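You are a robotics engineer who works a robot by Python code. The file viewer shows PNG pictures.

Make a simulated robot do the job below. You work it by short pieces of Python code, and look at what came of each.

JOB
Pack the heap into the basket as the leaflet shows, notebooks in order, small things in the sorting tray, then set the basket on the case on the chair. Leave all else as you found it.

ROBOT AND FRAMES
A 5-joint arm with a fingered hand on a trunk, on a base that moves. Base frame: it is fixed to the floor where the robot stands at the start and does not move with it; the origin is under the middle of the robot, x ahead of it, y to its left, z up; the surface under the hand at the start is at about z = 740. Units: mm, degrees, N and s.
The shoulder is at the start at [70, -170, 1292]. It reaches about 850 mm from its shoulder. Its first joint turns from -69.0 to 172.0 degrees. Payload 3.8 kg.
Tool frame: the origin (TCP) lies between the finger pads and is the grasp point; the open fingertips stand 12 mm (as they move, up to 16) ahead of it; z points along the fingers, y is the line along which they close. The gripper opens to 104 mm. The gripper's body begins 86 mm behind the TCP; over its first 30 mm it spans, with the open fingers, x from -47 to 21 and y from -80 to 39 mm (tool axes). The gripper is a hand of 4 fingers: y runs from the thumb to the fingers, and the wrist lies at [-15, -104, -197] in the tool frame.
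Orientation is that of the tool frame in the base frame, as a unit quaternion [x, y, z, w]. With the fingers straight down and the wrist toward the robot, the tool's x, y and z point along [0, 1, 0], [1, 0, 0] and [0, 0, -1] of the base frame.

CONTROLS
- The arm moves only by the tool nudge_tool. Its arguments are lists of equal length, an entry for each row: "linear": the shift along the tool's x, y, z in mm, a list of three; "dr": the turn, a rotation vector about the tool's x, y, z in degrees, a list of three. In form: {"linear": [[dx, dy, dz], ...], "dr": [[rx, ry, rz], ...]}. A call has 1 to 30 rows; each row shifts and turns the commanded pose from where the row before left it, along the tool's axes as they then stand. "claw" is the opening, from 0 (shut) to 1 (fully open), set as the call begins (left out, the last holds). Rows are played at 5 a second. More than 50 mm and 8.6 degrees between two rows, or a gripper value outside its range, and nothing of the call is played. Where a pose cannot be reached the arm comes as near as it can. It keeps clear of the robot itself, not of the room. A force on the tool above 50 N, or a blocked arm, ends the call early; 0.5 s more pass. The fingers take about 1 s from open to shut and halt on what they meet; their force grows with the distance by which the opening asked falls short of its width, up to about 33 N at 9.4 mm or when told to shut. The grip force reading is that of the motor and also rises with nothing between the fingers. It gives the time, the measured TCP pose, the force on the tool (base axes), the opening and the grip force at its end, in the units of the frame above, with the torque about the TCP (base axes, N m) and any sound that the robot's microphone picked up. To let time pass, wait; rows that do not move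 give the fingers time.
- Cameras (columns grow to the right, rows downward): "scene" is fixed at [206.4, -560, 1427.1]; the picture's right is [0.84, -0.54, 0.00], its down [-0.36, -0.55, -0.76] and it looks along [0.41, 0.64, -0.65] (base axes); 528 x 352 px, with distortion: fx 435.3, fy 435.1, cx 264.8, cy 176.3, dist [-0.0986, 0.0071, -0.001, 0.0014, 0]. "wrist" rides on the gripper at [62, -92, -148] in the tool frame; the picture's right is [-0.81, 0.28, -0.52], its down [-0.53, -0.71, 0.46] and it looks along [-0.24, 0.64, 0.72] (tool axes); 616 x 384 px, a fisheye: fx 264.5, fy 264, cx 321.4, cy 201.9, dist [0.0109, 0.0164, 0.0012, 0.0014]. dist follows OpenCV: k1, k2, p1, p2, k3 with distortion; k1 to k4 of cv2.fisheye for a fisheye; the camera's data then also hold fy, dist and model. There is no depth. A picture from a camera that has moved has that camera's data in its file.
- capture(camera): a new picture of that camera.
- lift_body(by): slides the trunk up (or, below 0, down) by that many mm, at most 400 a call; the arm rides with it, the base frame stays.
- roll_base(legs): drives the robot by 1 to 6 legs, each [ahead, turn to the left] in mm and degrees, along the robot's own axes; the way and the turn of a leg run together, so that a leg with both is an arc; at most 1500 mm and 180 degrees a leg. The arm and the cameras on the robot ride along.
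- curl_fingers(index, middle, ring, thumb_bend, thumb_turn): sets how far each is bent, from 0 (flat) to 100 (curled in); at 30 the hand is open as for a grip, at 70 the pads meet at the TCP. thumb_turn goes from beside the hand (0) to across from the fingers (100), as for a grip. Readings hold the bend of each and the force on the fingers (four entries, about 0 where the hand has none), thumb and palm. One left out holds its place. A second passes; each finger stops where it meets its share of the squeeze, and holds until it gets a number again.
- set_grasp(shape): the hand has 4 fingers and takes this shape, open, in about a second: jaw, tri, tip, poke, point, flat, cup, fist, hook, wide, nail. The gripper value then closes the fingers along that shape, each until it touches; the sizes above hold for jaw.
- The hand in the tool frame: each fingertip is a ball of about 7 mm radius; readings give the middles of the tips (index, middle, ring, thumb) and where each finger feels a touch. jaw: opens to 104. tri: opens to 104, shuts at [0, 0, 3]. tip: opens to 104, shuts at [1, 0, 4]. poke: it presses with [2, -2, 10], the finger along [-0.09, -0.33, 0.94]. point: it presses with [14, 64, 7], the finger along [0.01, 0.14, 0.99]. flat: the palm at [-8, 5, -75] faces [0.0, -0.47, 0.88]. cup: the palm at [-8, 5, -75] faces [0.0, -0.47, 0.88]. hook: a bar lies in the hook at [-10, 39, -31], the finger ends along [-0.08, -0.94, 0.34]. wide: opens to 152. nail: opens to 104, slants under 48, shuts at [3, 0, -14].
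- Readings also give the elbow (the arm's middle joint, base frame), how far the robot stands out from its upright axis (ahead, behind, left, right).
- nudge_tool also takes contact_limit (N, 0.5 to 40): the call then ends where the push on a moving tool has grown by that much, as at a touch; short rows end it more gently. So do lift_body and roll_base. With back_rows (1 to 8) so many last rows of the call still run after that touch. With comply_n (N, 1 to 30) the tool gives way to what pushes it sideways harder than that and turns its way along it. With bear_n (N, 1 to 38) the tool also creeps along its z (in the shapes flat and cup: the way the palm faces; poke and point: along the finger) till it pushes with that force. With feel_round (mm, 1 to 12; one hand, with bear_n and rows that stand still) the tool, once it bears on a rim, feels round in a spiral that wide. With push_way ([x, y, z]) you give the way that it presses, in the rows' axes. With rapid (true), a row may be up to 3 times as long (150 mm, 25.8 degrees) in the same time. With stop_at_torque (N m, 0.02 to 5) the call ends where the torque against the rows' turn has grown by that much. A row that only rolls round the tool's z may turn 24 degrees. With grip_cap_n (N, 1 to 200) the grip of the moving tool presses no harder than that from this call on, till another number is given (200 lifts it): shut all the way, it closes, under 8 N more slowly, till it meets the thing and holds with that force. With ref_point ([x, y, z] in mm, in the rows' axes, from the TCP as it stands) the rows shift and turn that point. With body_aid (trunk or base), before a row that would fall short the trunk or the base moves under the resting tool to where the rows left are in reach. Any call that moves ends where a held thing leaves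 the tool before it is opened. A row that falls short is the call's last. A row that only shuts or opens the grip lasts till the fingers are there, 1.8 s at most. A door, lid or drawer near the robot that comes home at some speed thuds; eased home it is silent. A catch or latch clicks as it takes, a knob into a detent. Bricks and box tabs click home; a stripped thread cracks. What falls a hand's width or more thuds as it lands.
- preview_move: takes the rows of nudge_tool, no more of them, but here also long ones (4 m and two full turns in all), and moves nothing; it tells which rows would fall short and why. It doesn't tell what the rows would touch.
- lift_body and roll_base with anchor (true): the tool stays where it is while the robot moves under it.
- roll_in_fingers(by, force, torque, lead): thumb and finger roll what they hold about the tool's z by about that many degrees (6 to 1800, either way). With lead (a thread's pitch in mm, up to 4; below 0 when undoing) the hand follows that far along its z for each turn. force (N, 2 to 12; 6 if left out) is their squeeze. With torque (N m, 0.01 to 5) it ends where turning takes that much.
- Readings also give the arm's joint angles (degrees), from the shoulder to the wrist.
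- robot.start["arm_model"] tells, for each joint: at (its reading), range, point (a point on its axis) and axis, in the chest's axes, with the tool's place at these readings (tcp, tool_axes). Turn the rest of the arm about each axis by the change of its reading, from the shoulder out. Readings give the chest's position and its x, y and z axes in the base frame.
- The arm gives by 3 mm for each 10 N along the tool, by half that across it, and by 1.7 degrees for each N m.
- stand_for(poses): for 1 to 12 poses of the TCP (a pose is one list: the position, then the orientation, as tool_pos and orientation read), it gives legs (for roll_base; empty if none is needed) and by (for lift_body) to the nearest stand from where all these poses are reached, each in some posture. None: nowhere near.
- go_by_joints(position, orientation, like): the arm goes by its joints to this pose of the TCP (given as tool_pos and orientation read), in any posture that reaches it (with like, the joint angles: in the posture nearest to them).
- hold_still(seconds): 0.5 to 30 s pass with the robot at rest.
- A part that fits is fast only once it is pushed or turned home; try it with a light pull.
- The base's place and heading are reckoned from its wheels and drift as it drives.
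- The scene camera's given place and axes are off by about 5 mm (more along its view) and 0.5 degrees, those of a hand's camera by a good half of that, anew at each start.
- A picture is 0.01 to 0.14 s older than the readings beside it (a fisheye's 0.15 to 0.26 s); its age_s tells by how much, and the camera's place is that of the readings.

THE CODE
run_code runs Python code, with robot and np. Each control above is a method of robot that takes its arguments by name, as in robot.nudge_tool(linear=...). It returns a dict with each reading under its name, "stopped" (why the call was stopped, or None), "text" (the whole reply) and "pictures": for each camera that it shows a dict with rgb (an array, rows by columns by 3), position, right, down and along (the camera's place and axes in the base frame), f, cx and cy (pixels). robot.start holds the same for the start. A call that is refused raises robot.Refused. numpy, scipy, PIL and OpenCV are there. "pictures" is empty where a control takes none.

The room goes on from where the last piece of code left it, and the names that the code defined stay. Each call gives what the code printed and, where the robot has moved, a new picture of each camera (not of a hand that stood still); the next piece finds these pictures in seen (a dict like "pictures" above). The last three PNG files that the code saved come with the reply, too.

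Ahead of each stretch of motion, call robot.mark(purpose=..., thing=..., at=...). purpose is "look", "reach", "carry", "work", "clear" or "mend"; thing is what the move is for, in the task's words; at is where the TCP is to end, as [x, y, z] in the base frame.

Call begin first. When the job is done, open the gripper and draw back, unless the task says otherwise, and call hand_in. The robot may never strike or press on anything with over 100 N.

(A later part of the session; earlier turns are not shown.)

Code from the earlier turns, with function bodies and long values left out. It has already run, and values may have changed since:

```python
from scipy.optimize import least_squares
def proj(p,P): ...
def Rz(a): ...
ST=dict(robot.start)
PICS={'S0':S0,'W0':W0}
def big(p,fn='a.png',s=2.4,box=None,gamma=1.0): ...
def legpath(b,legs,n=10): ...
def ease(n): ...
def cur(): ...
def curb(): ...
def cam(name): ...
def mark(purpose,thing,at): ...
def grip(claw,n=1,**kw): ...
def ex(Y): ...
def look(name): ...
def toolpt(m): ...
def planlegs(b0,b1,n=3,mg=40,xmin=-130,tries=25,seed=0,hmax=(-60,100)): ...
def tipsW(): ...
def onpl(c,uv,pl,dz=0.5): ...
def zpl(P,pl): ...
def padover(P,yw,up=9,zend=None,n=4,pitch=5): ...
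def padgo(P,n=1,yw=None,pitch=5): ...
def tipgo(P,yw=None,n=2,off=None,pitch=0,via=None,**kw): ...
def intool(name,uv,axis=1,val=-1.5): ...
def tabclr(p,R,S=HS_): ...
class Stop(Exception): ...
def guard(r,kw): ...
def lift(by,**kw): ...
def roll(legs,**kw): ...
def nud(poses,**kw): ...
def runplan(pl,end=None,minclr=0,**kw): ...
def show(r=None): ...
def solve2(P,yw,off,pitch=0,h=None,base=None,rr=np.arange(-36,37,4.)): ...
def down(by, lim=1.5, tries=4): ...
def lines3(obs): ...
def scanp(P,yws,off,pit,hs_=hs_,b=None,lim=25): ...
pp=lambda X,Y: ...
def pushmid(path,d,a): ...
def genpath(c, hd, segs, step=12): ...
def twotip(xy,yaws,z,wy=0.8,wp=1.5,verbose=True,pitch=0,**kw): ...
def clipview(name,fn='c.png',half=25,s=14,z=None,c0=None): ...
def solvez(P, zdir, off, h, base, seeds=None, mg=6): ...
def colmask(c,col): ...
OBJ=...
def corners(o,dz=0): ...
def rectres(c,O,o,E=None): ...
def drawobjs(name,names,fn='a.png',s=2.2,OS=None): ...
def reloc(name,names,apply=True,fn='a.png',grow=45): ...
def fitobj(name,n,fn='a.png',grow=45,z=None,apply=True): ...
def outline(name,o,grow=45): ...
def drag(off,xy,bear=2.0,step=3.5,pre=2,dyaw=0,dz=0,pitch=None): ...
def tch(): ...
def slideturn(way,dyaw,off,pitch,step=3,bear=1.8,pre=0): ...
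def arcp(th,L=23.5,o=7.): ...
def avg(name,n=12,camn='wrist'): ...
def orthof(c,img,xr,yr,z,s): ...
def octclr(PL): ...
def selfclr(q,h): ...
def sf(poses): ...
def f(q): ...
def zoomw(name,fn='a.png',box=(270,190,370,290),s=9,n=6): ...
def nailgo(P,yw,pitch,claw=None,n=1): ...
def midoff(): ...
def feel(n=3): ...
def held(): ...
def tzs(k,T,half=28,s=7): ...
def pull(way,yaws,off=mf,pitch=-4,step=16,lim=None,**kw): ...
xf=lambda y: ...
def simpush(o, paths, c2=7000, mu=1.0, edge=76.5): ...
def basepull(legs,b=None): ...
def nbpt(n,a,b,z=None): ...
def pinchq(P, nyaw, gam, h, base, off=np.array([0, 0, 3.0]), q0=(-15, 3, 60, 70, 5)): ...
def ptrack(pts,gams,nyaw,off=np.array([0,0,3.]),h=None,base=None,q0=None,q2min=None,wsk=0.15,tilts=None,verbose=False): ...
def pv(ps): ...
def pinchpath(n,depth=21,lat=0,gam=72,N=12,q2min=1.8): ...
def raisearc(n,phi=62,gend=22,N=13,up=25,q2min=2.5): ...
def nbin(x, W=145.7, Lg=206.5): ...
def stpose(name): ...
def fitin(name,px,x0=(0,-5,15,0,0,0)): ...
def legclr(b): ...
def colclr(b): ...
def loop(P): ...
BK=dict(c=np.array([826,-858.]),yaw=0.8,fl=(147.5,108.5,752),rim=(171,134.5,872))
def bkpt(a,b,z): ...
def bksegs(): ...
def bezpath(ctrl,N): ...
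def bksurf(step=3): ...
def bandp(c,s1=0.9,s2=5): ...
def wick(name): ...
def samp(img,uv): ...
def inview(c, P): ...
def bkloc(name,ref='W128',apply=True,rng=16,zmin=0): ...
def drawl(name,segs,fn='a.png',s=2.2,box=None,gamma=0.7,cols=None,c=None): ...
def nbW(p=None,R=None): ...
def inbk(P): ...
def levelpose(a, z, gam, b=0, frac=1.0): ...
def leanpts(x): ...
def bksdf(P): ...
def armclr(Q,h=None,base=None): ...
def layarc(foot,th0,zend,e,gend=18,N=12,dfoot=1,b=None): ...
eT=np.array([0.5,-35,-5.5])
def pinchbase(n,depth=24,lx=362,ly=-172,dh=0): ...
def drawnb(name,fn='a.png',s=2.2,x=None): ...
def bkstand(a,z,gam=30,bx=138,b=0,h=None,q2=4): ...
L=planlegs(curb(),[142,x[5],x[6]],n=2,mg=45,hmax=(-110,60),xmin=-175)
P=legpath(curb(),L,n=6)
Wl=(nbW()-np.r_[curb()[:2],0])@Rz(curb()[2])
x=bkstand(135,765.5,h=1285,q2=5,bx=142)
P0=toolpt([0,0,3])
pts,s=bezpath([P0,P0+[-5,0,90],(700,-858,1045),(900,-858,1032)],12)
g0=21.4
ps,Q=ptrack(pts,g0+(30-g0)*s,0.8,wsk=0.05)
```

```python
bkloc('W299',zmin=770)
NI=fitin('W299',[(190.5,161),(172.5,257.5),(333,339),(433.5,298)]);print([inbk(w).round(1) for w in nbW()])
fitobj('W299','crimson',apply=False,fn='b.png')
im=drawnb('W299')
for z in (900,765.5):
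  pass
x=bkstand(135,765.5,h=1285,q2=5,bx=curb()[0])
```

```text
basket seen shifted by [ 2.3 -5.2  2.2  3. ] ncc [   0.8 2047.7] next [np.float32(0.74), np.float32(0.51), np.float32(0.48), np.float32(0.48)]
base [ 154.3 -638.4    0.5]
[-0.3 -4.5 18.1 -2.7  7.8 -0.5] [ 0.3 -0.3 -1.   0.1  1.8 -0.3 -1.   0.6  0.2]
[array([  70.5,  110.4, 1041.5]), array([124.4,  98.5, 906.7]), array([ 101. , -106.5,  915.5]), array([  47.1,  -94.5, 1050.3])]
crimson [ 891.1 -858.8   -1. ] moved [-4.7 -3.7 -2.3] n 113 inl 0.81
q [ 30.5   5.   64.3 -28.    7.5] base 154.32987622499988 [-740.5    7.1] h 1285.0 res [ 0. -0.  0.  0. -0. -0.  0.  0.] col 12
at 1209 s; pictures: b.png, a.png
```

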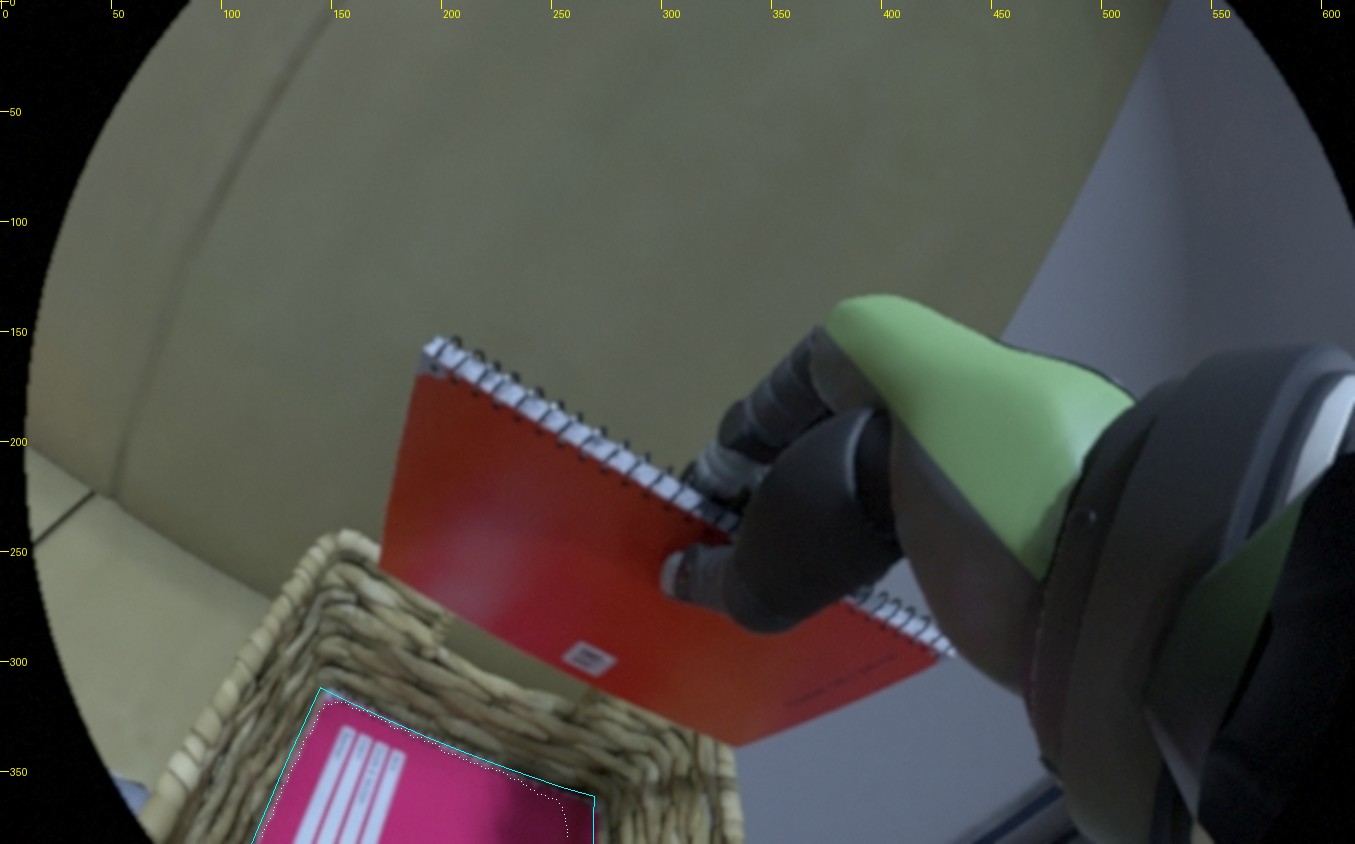

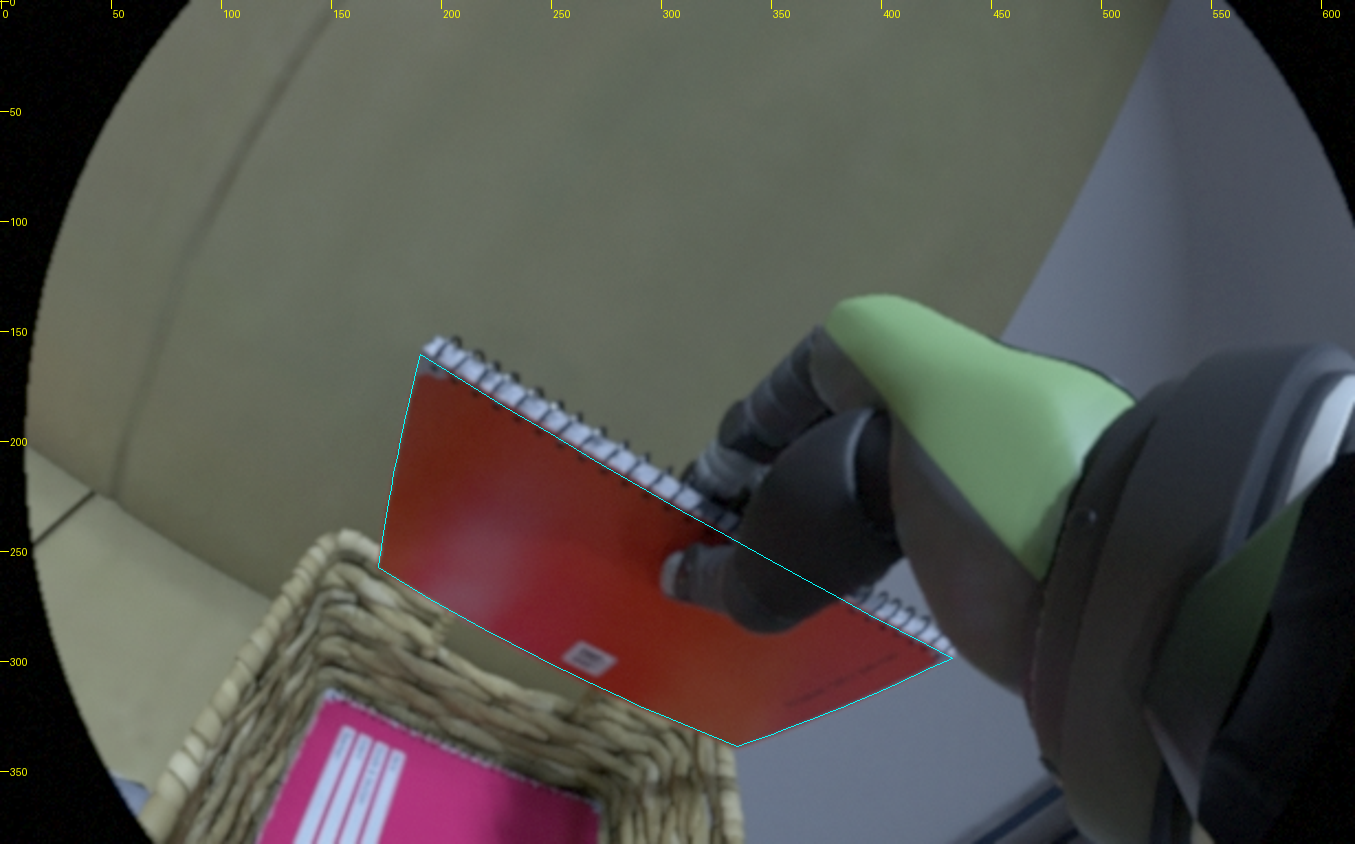

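```python
def nbstate(p,R):
    W=np.array([inbk(w) for w in nbW(p,R)]);n=np.cross(W[1]-W[2],W[0]-W[1]);n/=np.linalg.norm(n)
    return 'strike %.1f lean %.1f spin %.1f'%(np.degrees(np.arctan2(n[1],n[0])),np.degrees(np.arcsin(n[2])),np.degrees(np.arcsin((W[1,2]-W[2,2])/206.5))),W
mb=nbin(NI)[1:3].mean(0)
for gam in (22,30,38):
  for tl in (-12,-6,0,3,6,12):
    ps,Q=ptrack([bkpt(135,0,880)],[gam],BK['yaw'],off=mb,wsk=0.0,tilts=tl);s_,W=nbstate(*ps[0]);print(gam,tl,Q[0].round(),s_,W.round()[:,1])
```

```text
22 -12 [ 43.   2.  52. -36. -12.] strike 7.5 lean 12.6 spin -14.8 [ 133.  100. -100.  -66.]
22 -6 [ 43.   4.  52. -36.  -4.] strike 0.9 lean 14.1 spin -8.7 [ 124.  102. -102.  -80.]
22 0 [ 43.   5.  52. -36.   4.] strike -5.5 lean 14.3 spin -2.7 [ 113.  103. -103.  -92.]
22 3 [ 43.   5.  52. -36.   8.] strike -8.8 lean 14.0 spin 0.4 [ 107.  102. -102.  -98.]
22 6 [ 43.   6.  52. -37.  12.] strike -12.1 lean 13.4 spin 3.4 [ 100.  101. -101. -103.]
22 12 [ 44.   7.  50. -37.  21.] strike -18.9 lean 11.2 spin 9.5 [  83.   97.  -97. -111.]
30 -12 [ 35.   3.  61. -29. -11.] strike 7.3 lean 20.7 spin -14.7 [ 133.  100. -100.  -67.]
30 -6 [ 35.   4.  61. -29.  -3.] strike 1.3 lean 22.0 spin -8.6 [ 124.  102. -102.  -80.]
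30 0 [ 35.   5.  61. -29.   5.] strike -4.8 lean 22.3 spin -2.6 [ 114.  103. -103.  -91.]
30 3 [ 35.   6.  61. -29.   8.] strike -7.9 lean 22.0 spin 0.5 [ 109.  102. -102.  -96.]
30 6 [ 35.   6.  61. -29.  12.] strike -11.0 lean 21.5 spin 3.5 [ 102.  102. -102. -101.]
30 12 [ 35.   7.  60. -30.  20.] strike -17.2 lean 19.7 spin 9.6 [  89.   99.  -99. -109.]
38 -12 [ 29.   3.  65. -19. -10.] strike 7.9 lean 28.7 spin -14.6 [ 132.  100. -100.  -68.]
38 -6 [ 28.   4.  65. -19.  -2.] strike 2.0 lean 29.9 spin -8.5 [ 124.  102. -102.  -80.]
38 0 [ 28.   6.  65. -18.   5.] strike -4.0 lean 30.2 spin -2.4 [ 115.  103. -103.  -91.]
38 3 [ 28.   6.  65. -19.   9.] strike -7.0 lean 30.0 spin 0.6 [ 110.  103. -103.  -95.]
38 6 [ 28.   7.  65. -19.  12.] strike -10.0 lean 29.6 spin 3.6 [ 104.  102. -102. -100.]
38 12 [ 29.   8.  64. -19.  20.] strike -15.9 lean 28.0 spin 9.7 [  92.  100. -100. -108.]
at 1209 s; pictures: none, as the robot has not moved
```

```python
E0_=inbk(toolpt(mb));t=np.array(ease(4));pts=[bkpt(*(E0_+(np.array([131,1,862])-E0_)*[s_**0.7,s_**0.7,s_])) for s_ in t]
ps,Q=ptrack(pts,[30]*4,BK['yaw'],off=mb,wsk=0.0,tilts=-2.5*t);print(nbstate(*ps[-1]),armclr(Q))
if pv(ps): nud(ps);look('W300');drawnb('W300');bkloc('W300',zmin=770,apply=False);print(nbstate(*cur()))
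```

```text
('strike -2.1 lean 22.3 spin -5.1', array([[  84.1,  119.5,  987.1],
       [ 138.5,  103.6,  852.9],
       [ 123.5, -101.6,  871.1],
       [  69.1,  -85.6, 1005.3]])) (array([187., 173., 160., 153.]), array([206., 195., 184., 178.]), array([217., 205., 193., 186.]))
4 rows: every row is in reach
t 1210.7 p [ 914.6 -841.1  984.3] ypr [-0.9 30.2 -3.2] q [ 34.1   4.6  59.  -25.9   1.2] h 1380.3 base [ 154.3 -638.2    0.5] F [0.3, -0.7, -2.3] w 2.4 gf 21.8 ff [12.1, 7.4, 0.0, 0.1, 20.2, 0.0] 
    ['touch: [[6.0, 0.7, 3.0], [-11.8, 2.5, 2.2], -, [-0.3, -5.7, 3.2]]']
basket seen shifted by [-1.1  1.1  0.   2.1] ncc [   0.8 1822.9] next [np.float32(0.58), np.float32(0.57), np.float32(0.51), np.float32(0.49)]
('strike -2.1 lean 22.2 spin -5.0', array([[  85.2,  119.8,  989.4],
       [ 139.6,  104.1,  855.1],
       [ 124.8, -101.1,  873.1],
       [  70.4,  -85.4, 1007.3]]))
at 1211 s; pictures: scene, wrist, a.png
```

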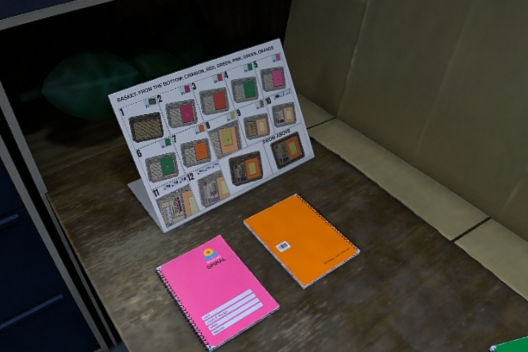

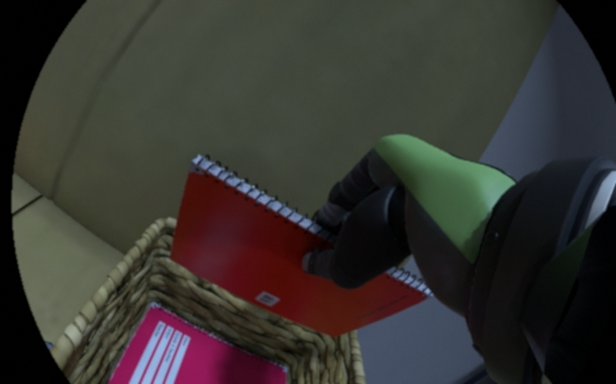

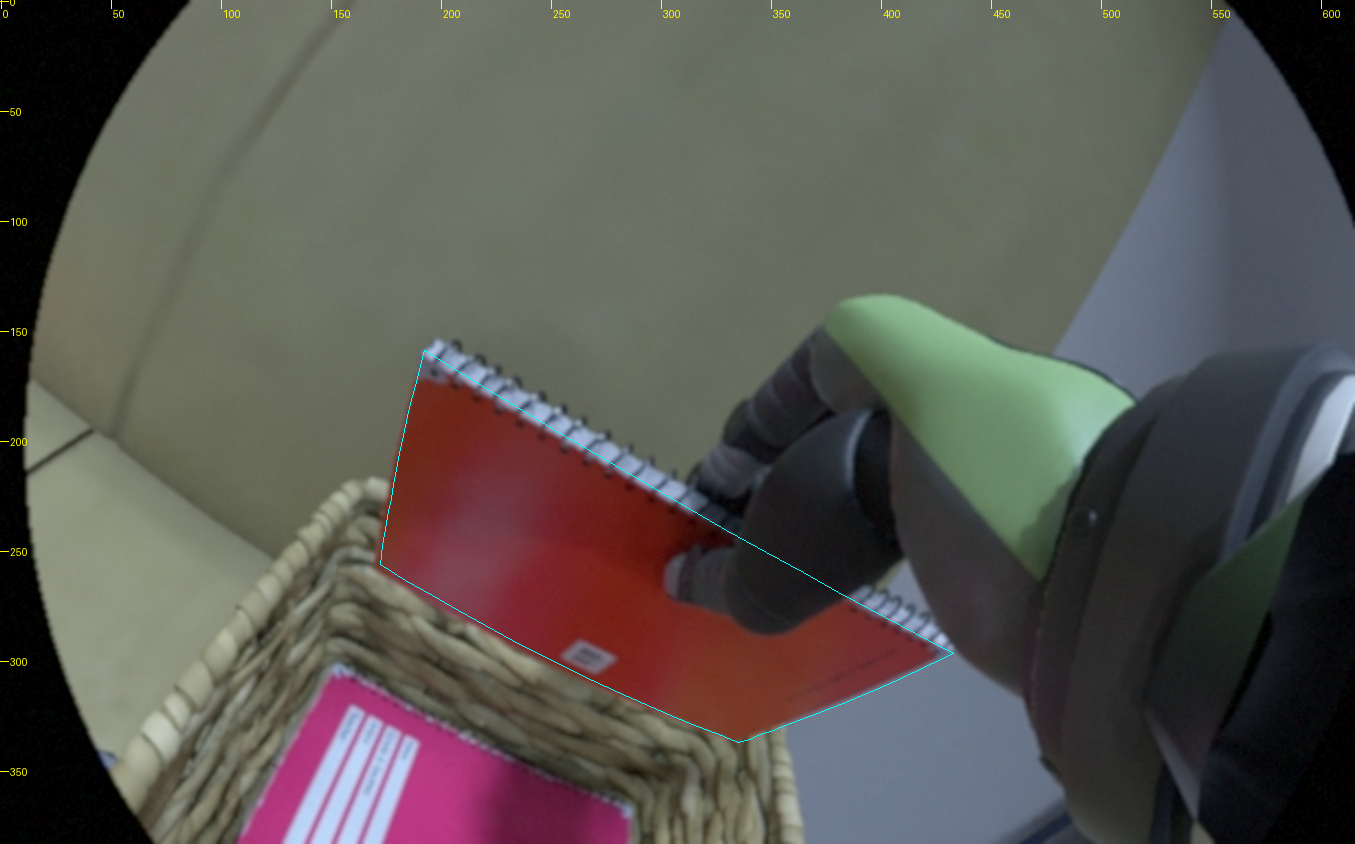

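```python
lift(-70);lift(-35,contact_limit=4);look('W301');drawnb('W301');print(nbstate(*cur()),[l for l in ST['text'].split('\n') if l.startswith(('touch','mean'))])
```

```text
t 1212.6 p [ 915.3 -841.3  914.7] ypr [-1.  30.1 -2.8] q [ 34.2   4.6  59.  -26.1   1.3] h 1310.3 base [ 154.3 -637.8    0.5] F [0.5, 0.5, -1.5] w 2.4 gf 22.2 ff [12.2, 7.9, 0.0, 0.0, 20.5, 0.1] 
    ['touch: [[5.8, 0.4, 2.7], [-11.8, 1.6, 3.8], -, [-0.5, -6.7, 2.8]]']
t 1215.0 p [ 916.1 -841.7  888. ] ypr [-1.1 30.2 -2.9] q [ 34.2   4.6  59.  -26.1   1.3] h 1282.1 base [ 153.9 -637.     0.5] F [-0.9, -0.7, 0.3] w 2.5 gf 21.8 ff [12.4, 8.4, 0.0, 0.0, 21.1, 0.0] STOP the force on the tool changed by as much as was asked; the commanded pose is now the measured one
    ['touch: [[6.9, 1.5, 2.2], [-11.7, 2.2, 2.1], -, [-1.4, -5.9, 2.8]]']
('strike -2.1 lean 22.3 spin -5.1', array([[  87. ,  119.4,  893.1],
       [ 141.5,  103.5,  759. ],
       [ 126.4, -101.6,  777.2],
       [  71.8,  -85.7,  911.3]])) ['mean force: [-0.67, -0.65, 0.18]', 'touch: [[5.3, 1.1, 2.9], [-10.9, 1.2, 3.4], -, [-1.1, -6.7, 3.0]]']
at 1216 s; pictures: scene, wrist, a.png
```

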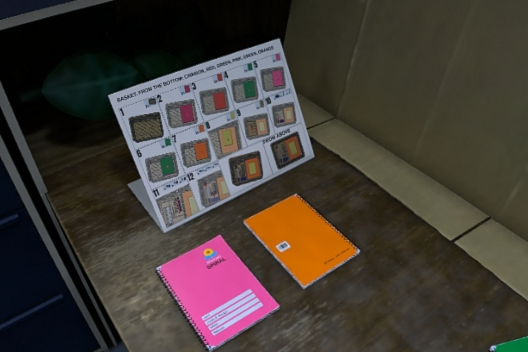

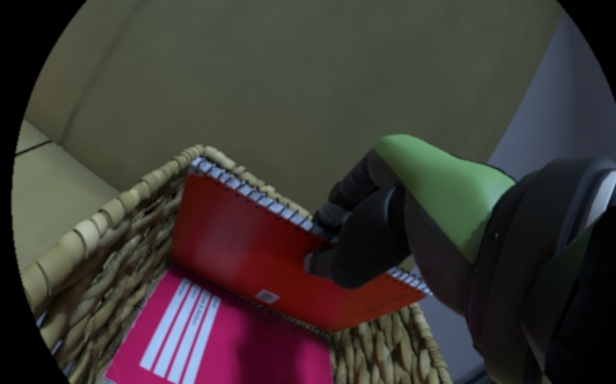

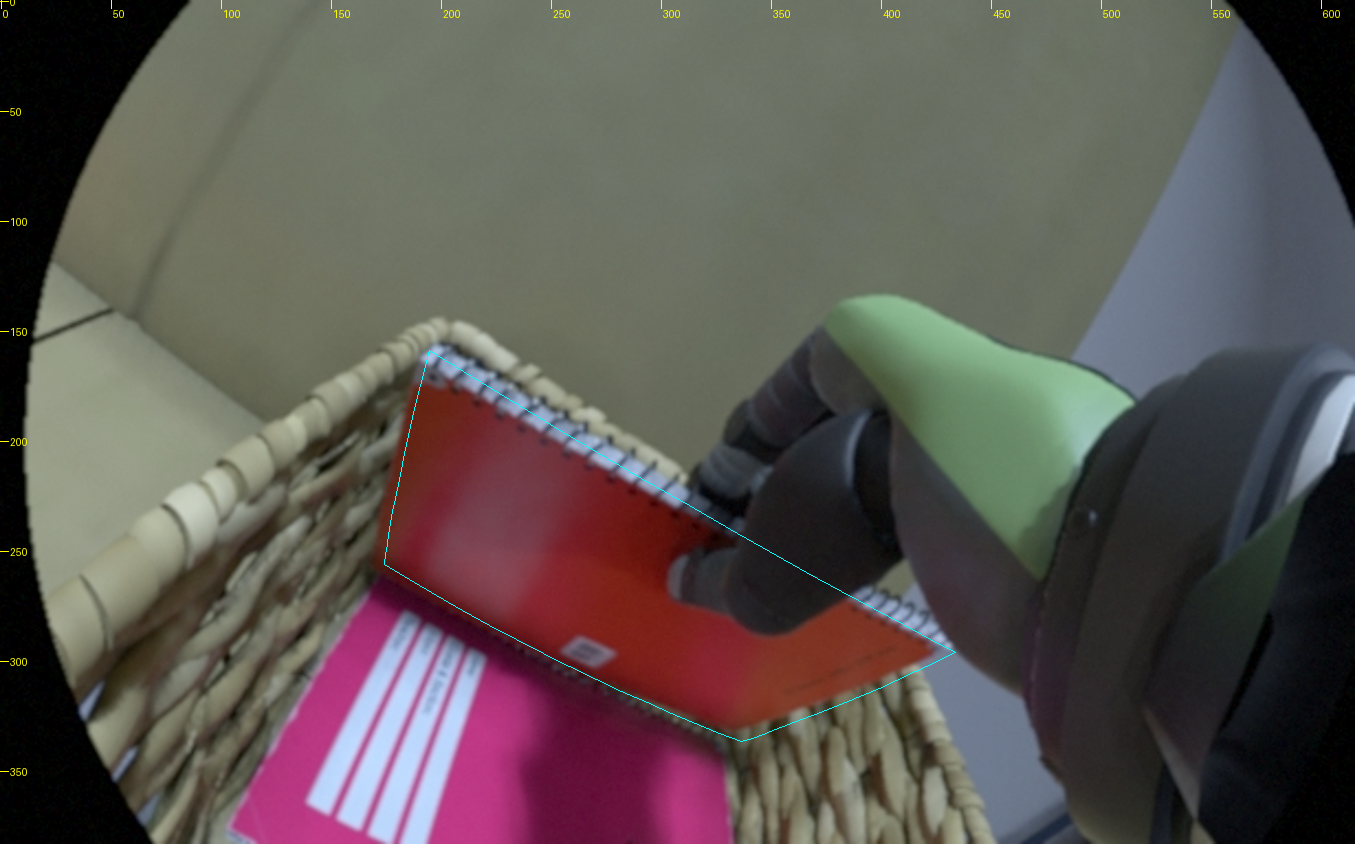

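```python
P0=toolpt([0,0,3]);t=np.array(ease(2));ps,Q=ptrack(P0+np.outer(t,[-2,-10,-9]),[30]*2,BK['yaw'],wsk=0.0,tilts=-2.5)
nud(ps);print([l for l in ST['text'].split('\n') if l.startswith(('touch','mean'))])
grip(0.68,n=4);look('W302');big(PICS['W302'],'a.png',s=2.2,gamma=0.7);print([inbk(t).round(1) for t in tipsW()],[l for l in ST['text'].split('\n') if l.startswith(('touch','mean'))])
```

```text
t 1216.2 p [ 912.4 -850.7  878.7] ypr [-1.8 30.3 -2.9] q [ 33.9   5.3  57.6 -24.4   2.1] h 1282.6 base [ 153.1 -637.6    0.5] F [-1.1, 0.2, 2.7] w 2.5 gf 21.6 ff [13.3, 7.6, 0.1, 0.0, 21.2, 0.0] 
    ['touch: [[5.5, 1.1, 2.7], [-11.0, 1.8, 3.5], -, [-0.1, -6.6, 2.9]]']
['touch: [[5.5, 1.1, 2.7], [-11.0, 1.8, 3.5], -, [-0.1, -6.6, 2.9]]']
t 1218.5 p [ 912.1 -850.7  877.1] ypr [-1.6 30.2 -2.9] q [ 33.9   5.3  57.4 -24.2   1.9] h 1282.5 base [ 153.6 -637.3    0.5] F [-0.2, 1.3, -0.2] w 71.4 gf 0.1 ff [0.0, 0.0, 0.1, 0.1, 0.5, 0.0] 
    ['mean force: [-0.61, -0.17, 0.25]', 'touch: [-, -, -, [0.2, -40.5, 0.1]]']
[array([125.3,  12.3, 894.3]), array([124.1,  -4.7, 894.7]), array([ 50.7, -14.7, 923.4]), array([ 51. ,   7.4, 853.7])] ['mean force: [-0.57, 0.06, -0.21]', 'touch: [-, -, -, [-0.1, -35.7, 1.1]]']
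at 1219 s; pictures: scene, wrist, a.png
```

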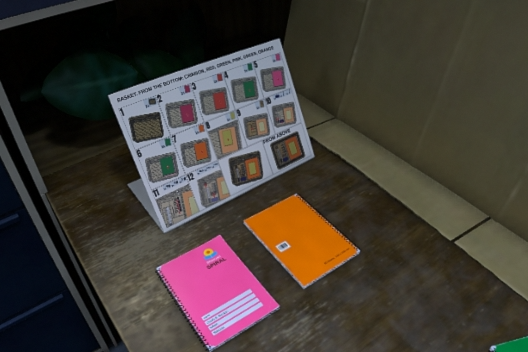

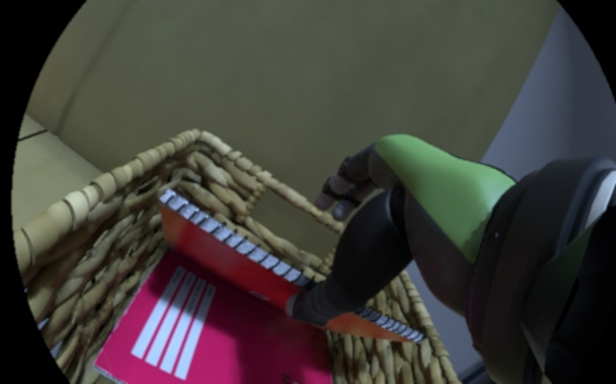

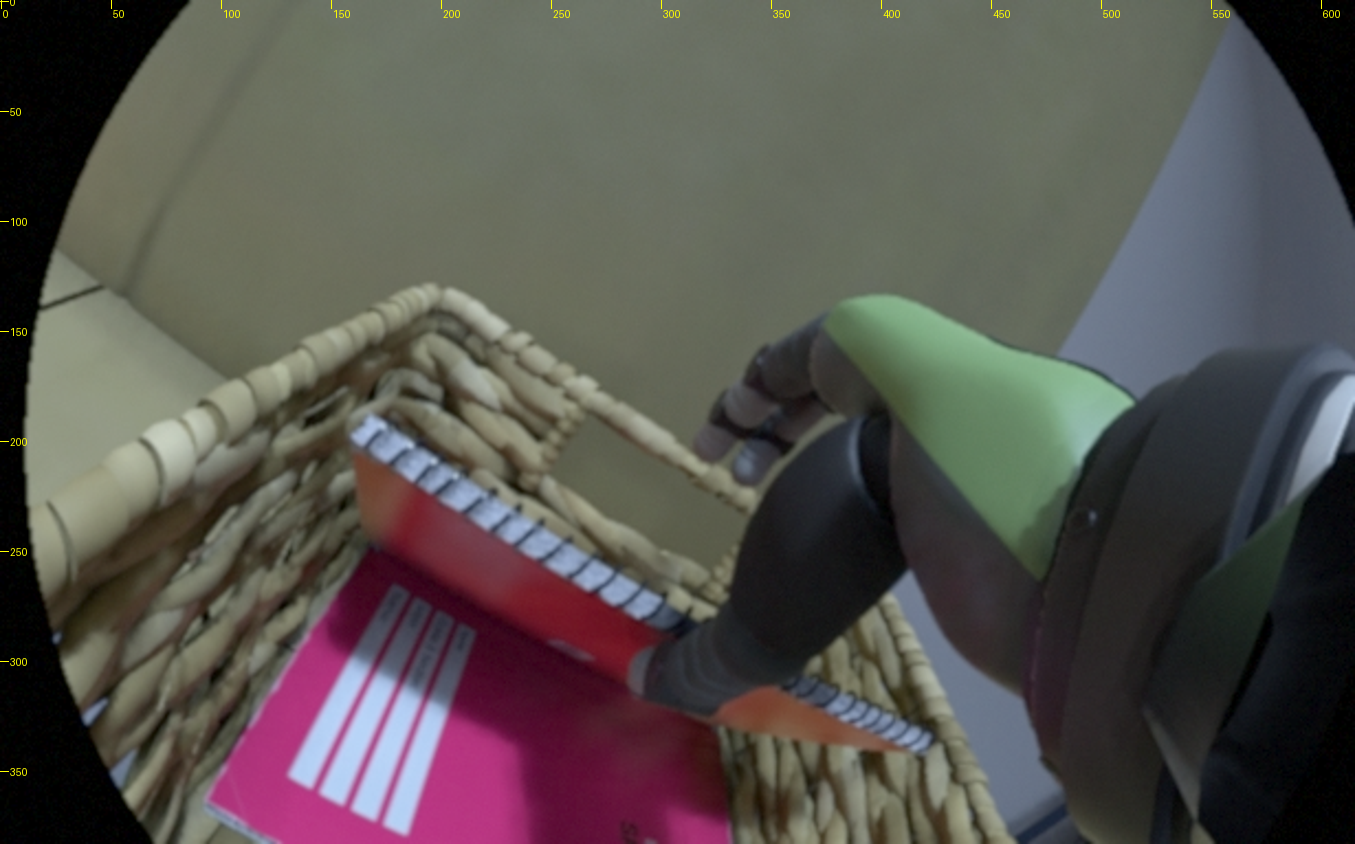

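```python
def fitlean(name,px,z0,x0=(140,0,0,40)):
    c=cam(name);px=np.array(px,float);ok=np.isfinite(px[:,0])
    r=least_squares(lambda x:np.r_[(proj(c,leanpts(x))-px)[ok].ravel(),(x[2]-z0)*0.7],[x0[0],x0[1],z0,x0[2],x0[3]]);print(r.x.round(1),r.fun.round(1));return r.x
bkloc('W302',zmin=770,apply=False)
X=fitlean('W302',[(158.5,198.5),(165,246),(328,328.5),(418,342.5)],762)
print(eT,inbk(toolpt(eT)))
ps,Q=layarc(X[:3],X[4],785,eT,gend=19,b=3);pv(ps)
```

```text
basket seen shifted by [-1.2  2.7  0.  -0.6] ncc [   0.7 1477.8] next [np.float32(0.55), np.float32(0.53), np.float32(0.49), np.float32(0.45)]
[136.1   4.1 760.5  -1.3  39.6] [ 0.8  0.7  0.2 -2.7 -4.2  0.8  2.4  0.5 -1.1]
[  0.5 -35.   -5.5] [ 53.4   8.2 864.3]
start offset [10.2  0.  -8.3]
[[ 33.   5.  58. -25.   2.]
 [ 28.   6.  57. -29.   6.]]
[72. 69. 66. 63. 60. 57. 52. 47. 42. 37. 33. 31.]
[72. 68. 63. 59. 54. 49. 45. 40. 35. 29. 24. 22.]
[100.  93.  86.  78.  71.  64.  58.  52.  46.  42.  39.  38.]
12 rows: every row is in reach
at 1219 s; pictures: scene, wrist
```

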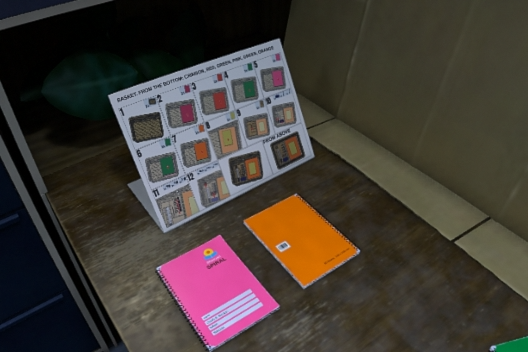

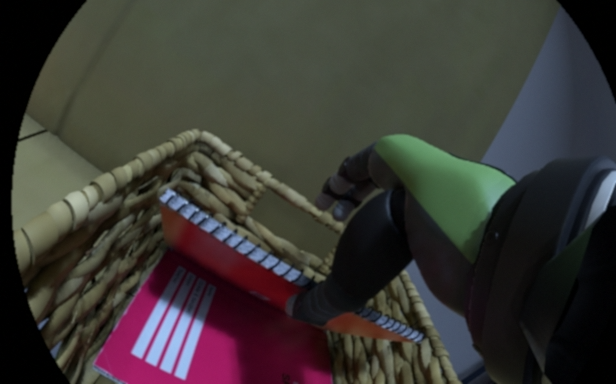

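```python
e2=np.array([0.5,-39.5,-12.])
ps,Q=layarc(X[:3],X[4],789,e2,gend=19,b=3,dfoot=7);print([inbk(p+R@[0,-42.8,3]).round() for p,R in ps[-3:]])
if pv(ps): nud(ps);look('W303');big(PICS['W303'],'a.png',s=2.2,gamma=0.7);print([inbk(t).round(1) for t in tipsW()],[l for l in ST['text'].split('\n') if l.startswith(('touch','mean'))])
```

```text
start offset [ 3.1  0.  -5. ]
[[ 33.   5.  58. -24.   2.]
 [ 31.   6.  51. -26.   6.]]
[72. 69. 66. 63. 60. 56. 51. 46. 41. 36. 33. 31.]
[72. 68. 64. 59. 54. 50. 45. 40. 35. 31. 27. 25.]
[100.  95.  88.  81.  75.  69.  64.  59.  55.  52.  50.  50.]
[array([  5.,   3., 784.]), array([  3.,   2., 777.]), array([  2.,   2., 774.])]
12 rows: every row is in reach
t 1221.9 p [ 866.1 -860.9  790. ] ypr [-5.8 19.2 -0. ] q [ 31.1   5.9  51.2 -26.3   5.9] h 1282.4 base [ 153.3 -636.7    0.5] F [-2.2, 0.7, -0.7] w 72.5 gf 0.2 ff [0.1, 0.1, 0.0, 0.0, 1.8, 0.1] 
    ['touch: [-, -, -, [2.4, -38.8, -31.1]]']
[array([ 81.9,  -0.2, 800. ]), array([ 79.8, -17.2, 799.7]), array([ 12.5, -25.3, 841.1]), array([  0.2,   0.9, 772.8])] ['mean force: [-1.9, 0.2, -0.27]', 'touch: [-, -, -, [2.3, -38.6, -31.2]]']
at 1222 s; pictures: scene, wrist, a.png
```

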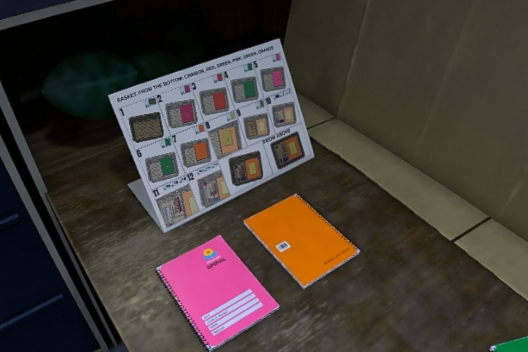

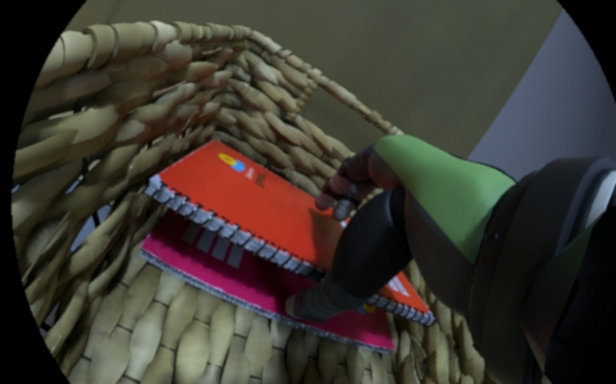

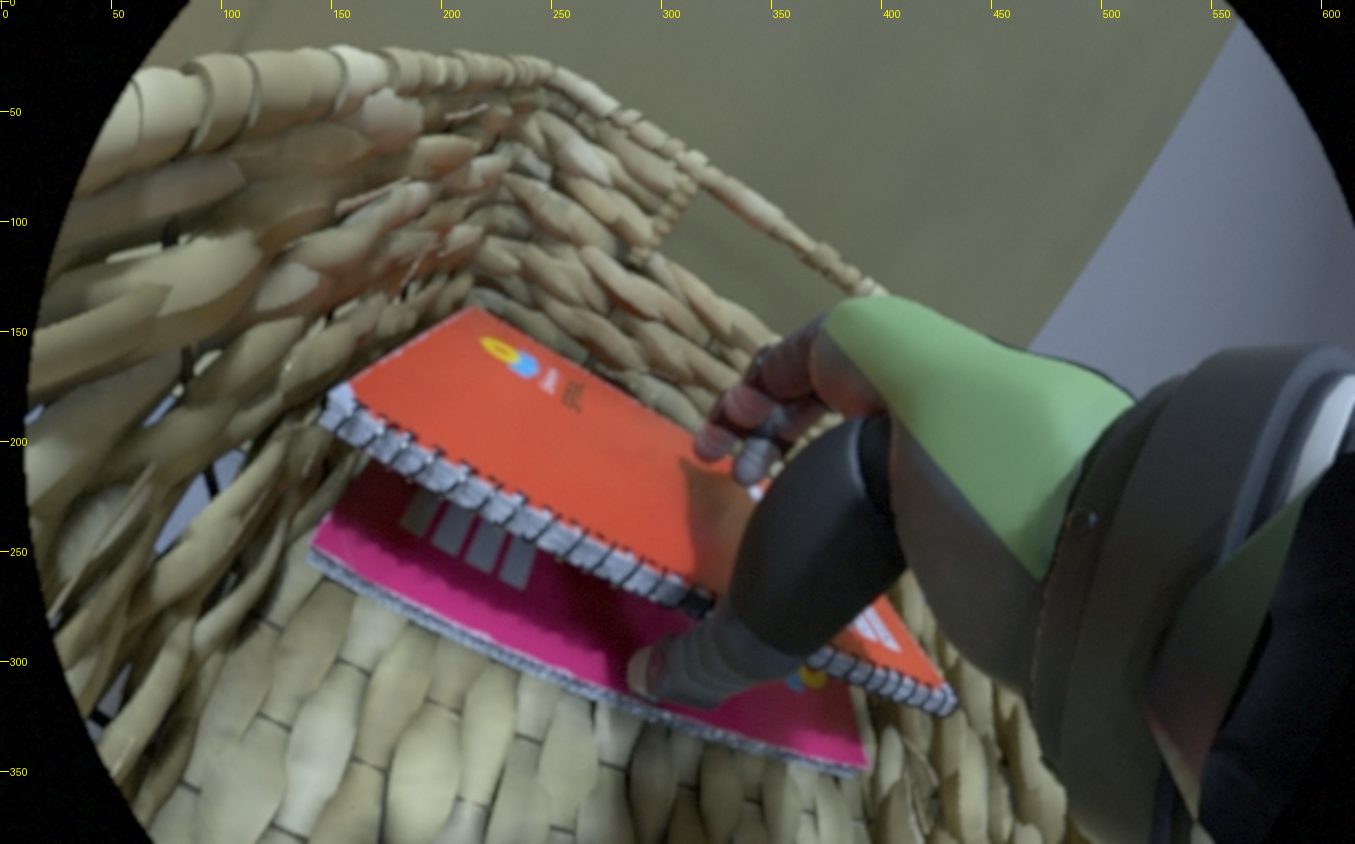

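```python
tb=np.array([0,-42.8,3.]);E0_=inbk(toolpt(tb));t=np.array(ease(6))
ps,Q=ptrack([bkpt(*(E0_+np.array([-17,0,-1])*s_)) for s_ in t],19-3*t,BK['yaw'],off=tb,wsk=0.05);print(armclr(Q))
mark('clear','red notebook',ps[-1][0])
if pv(ps): nud(ps);look('W304');big(PICS['W304'],'a.png',s=2.2,gamma=0.7);print([inbk(t).round(1) for t in tipsW()],[l for l in ST['text'].split('\n') if l.startswith(('touch','mean'))])
```

```text
(array([32., 32., 33., 34., 34., 34.]), array([24., 25., 26., 26., 27., 27.]), array([47., 45., 44., 42., 40., 40.]))
6 rows: every row is in reach
t 1224.1 p [ 851.8 -861.   787.8] ypr [-6.6 16.1  0.1] q [ 29.    6.2  55.9 -32.3   6.8] h 1282.4 base [ 153.6 -636.7    0.5] F [-1.1, -0.2, -0.3] w 71.0 gf 0.0 ff [0.0, 0.0, 0.1, 0.1, 0.8, 0.0] 
    ['touch: [-, -, -, [2.1, -38.3, -2.7]]']
[array([ 68.2,  -0.2, 795.5]), array([ 65.9, -17.2, 795.2]), array([  0.9, -25.1, 840.1]), array([-17.5,   3.1, 772.6])] ['mean force: [-0.35, -0.09, -0.39]', 'touch: [-, -, -, [-0.3, -38.7, -1.0]]']
at 1225 s; pictures: scene, wrist, a.png
```

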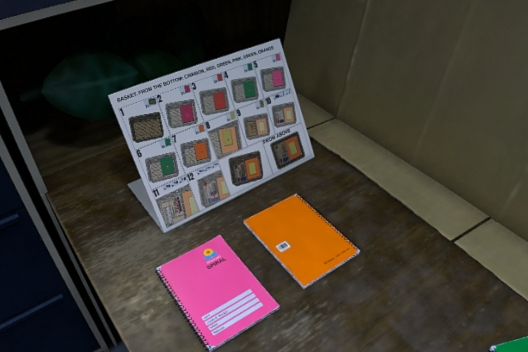

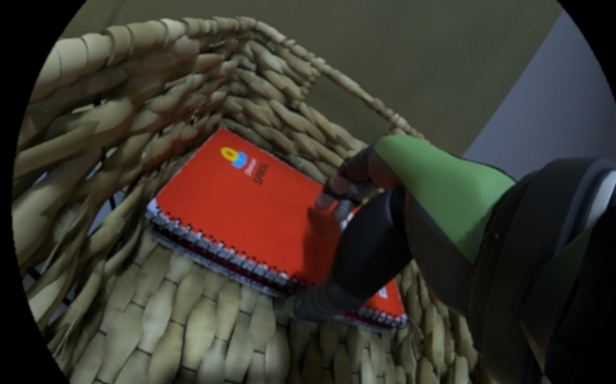

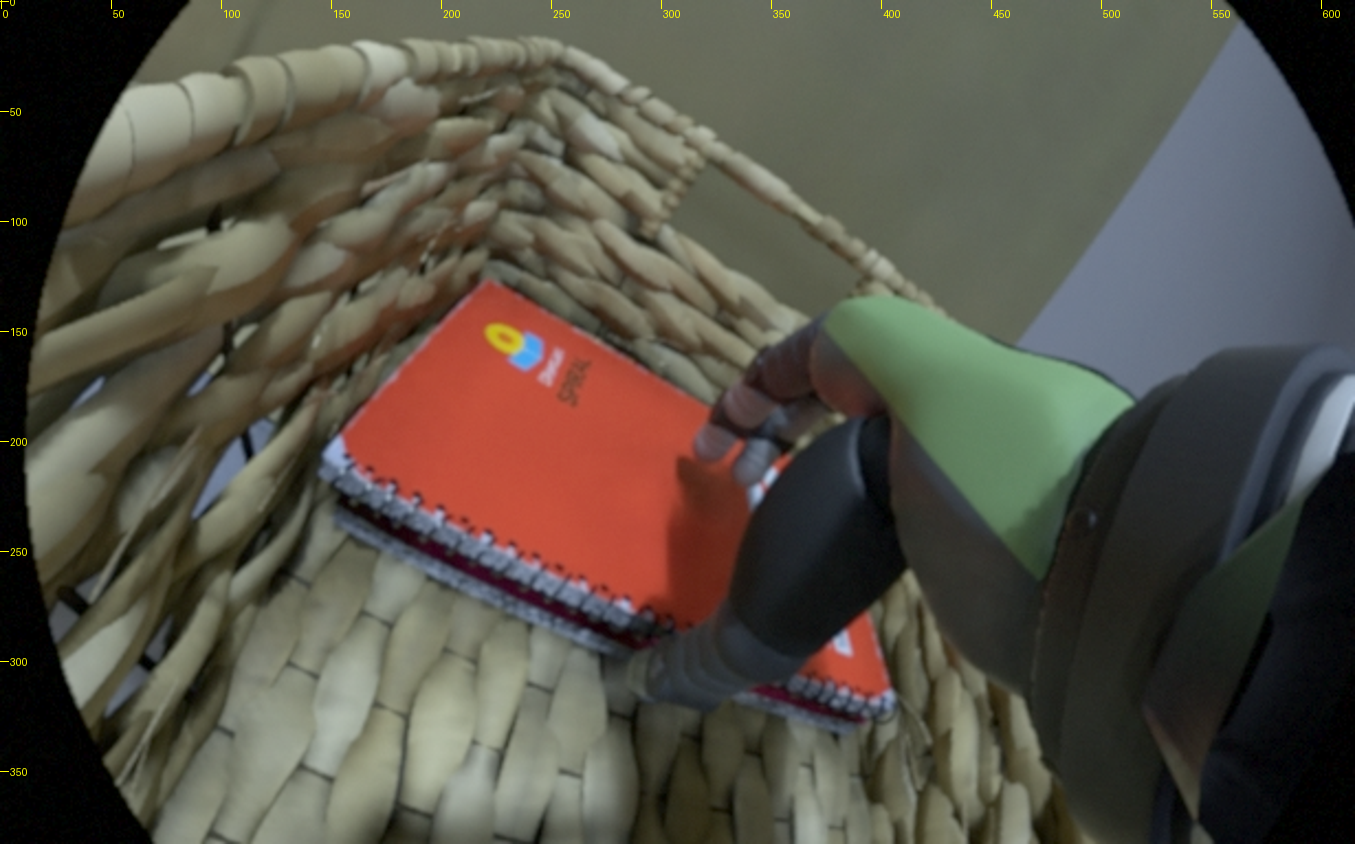

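```python
E0_=inbk(toolpt(tb));t=np.array(ease(4))
ps,Q=ptrack([bkpt(*(E0_+np.array([-7*s_**2,0,-9*s_**0.8]))) for s_ in t],16-2*t,BK['yaw'],off=tb,wsk=0.05);print(armclr(Q))
if pv(ps): nud(ps);look('W305');big(PICS['W305'],'a.png',s=2.2,gamma=0.7);print([inbk(t).round(1) for t in tipsW()],[l for l in ST['text'].split('\n') if l.startswith(('touch','mean'))])
OBJ['red']=[*bkpt(66,3,0)[:2],0.8,145.7,206.5,770.5,'red'];fitobj('W305','red',fn='b.png');print(inbk(np.r_[OBJ['red'][:2],0]))
```

```text
(array([33., 32., 31., 30.]), array([27., 25., 24., 23.]), array([41., 40., 38., 36.]))
4 rows: every row is in reach
t 1225.8 p [ 844.  -859.4  778. ] ypr [-6.9 14.4  0.3] q [ 28.9   6.1  55.  -32.8   7. ] h 1282.5 base [ 153.7 -636.6    0.5] F [-0.2, 0.1, -0.5] w 68.5 gf 0.1 ff [0.1, 0.1, 0.0, 0.1, 0.0, 0.0] 
[array([ 60.2,   0.6, 784.1]), array([ 57.8, -16.3, 783.8]), array([ -5.9, -24.2, 830.5]), array([-24.1,   3.4, 764.7])] ['mean force: [0.24, 0.08, -0.07]']
red [ 888.5 -852.9   -0.1] moved [-3.5  1.2 -0.9] n 236 inl 0.67
[62.5  4.3  0. ]
at 1226 s; pictures: scene, wrist, a.png, b.png
```

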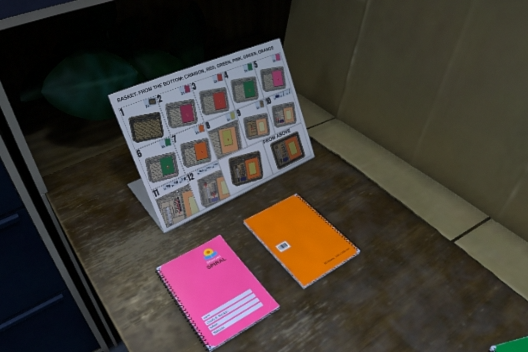

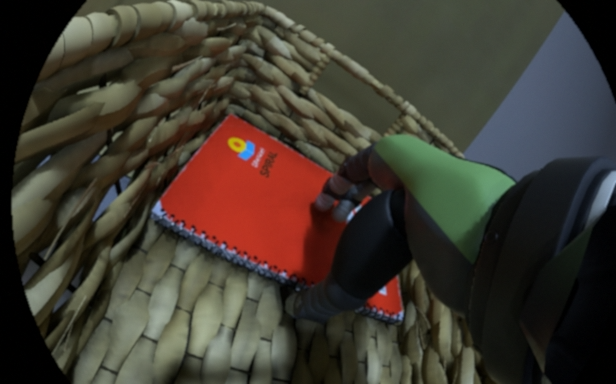

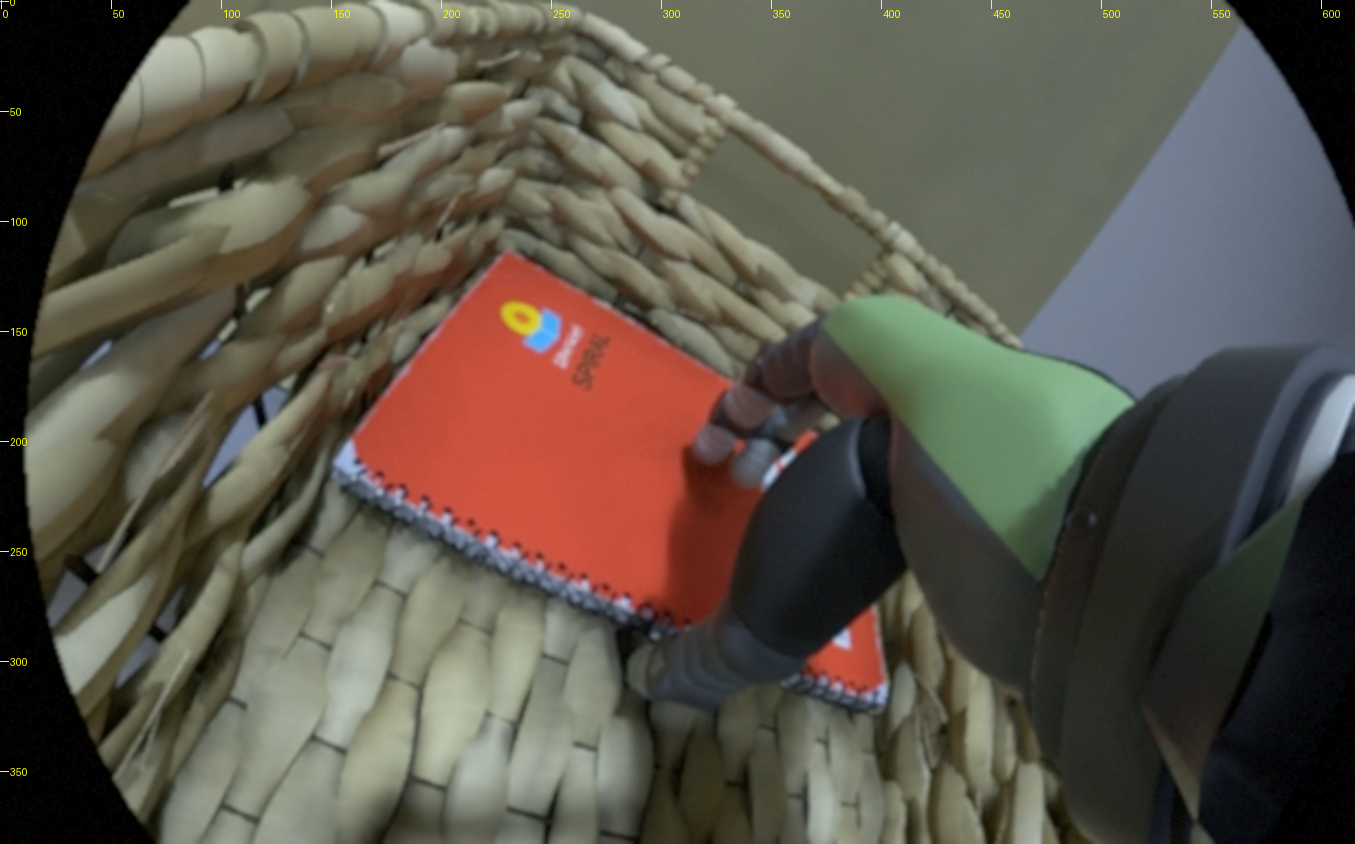

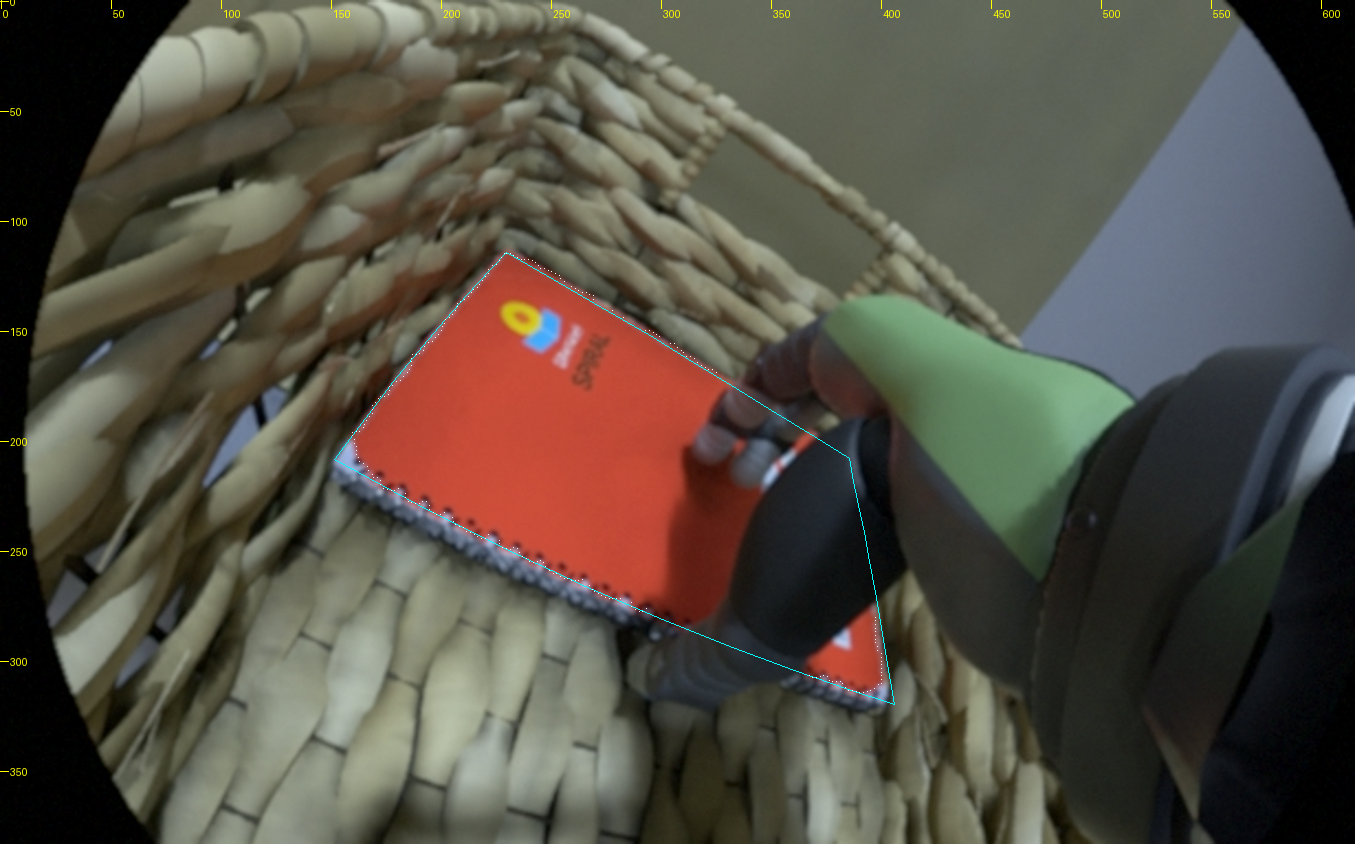

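```python
E0_=inbk(toolpt(tb));t=np.array(ease(3))
ps,Q=ptrack([bkpt(*(E0_+np.array([12*s_,0,1.5*s_]))) for s_ in t],[14.3]*3,BK['yaw'],off=tb,wsk=0.05)
mark('work','red notebook',ps[-1][0])
nud(ps,contact_limit=3);look('W306');fitobj('W306','red',fn='b.png');print(inbk(np.r_[OBJ['red'][:2],0]),[inbk(t).round(1) for t in tipsW()],[l for l in ST['text'].split('\n') if l.startswith(('touch','mean'))])
```

```text
t 1227.4 p [ 857.5 -859.8  779.5] ypr [-6.3 14.3 -0.5] q [ 32.2   5.9  49.9 -31.2   5.9] h 1282.4 base [ 153.4 -636.7    0.5] F [-0.8, 0.8, -0.5] w 70.4 gf 0.0 ff [0.1, 0.0, 0.1, 0.1, 1.0, 0.0] 
    ['touch: [-, -, -, [0.5, -38.1, 3.9]]']
red [ 898.6 -855.1    0.6] moved [10.1 -2.2  0.7] n 241 inl 0.87
[72.6  1.9  0. ] [array([ 73.7,   0.9, 785.6]), array([ 71.5, -16. , 785.3]), array([  8. , -24.1, 832.4]), array([ -9.9,   3.4, 765.4])] ['mean force: [-1.05, -0.22, 0.53]', 'touch: [-, -, -, [1.2, -37.5, 4.7]]']
at 1228 s; pictures: scene, wrist, b.png
```

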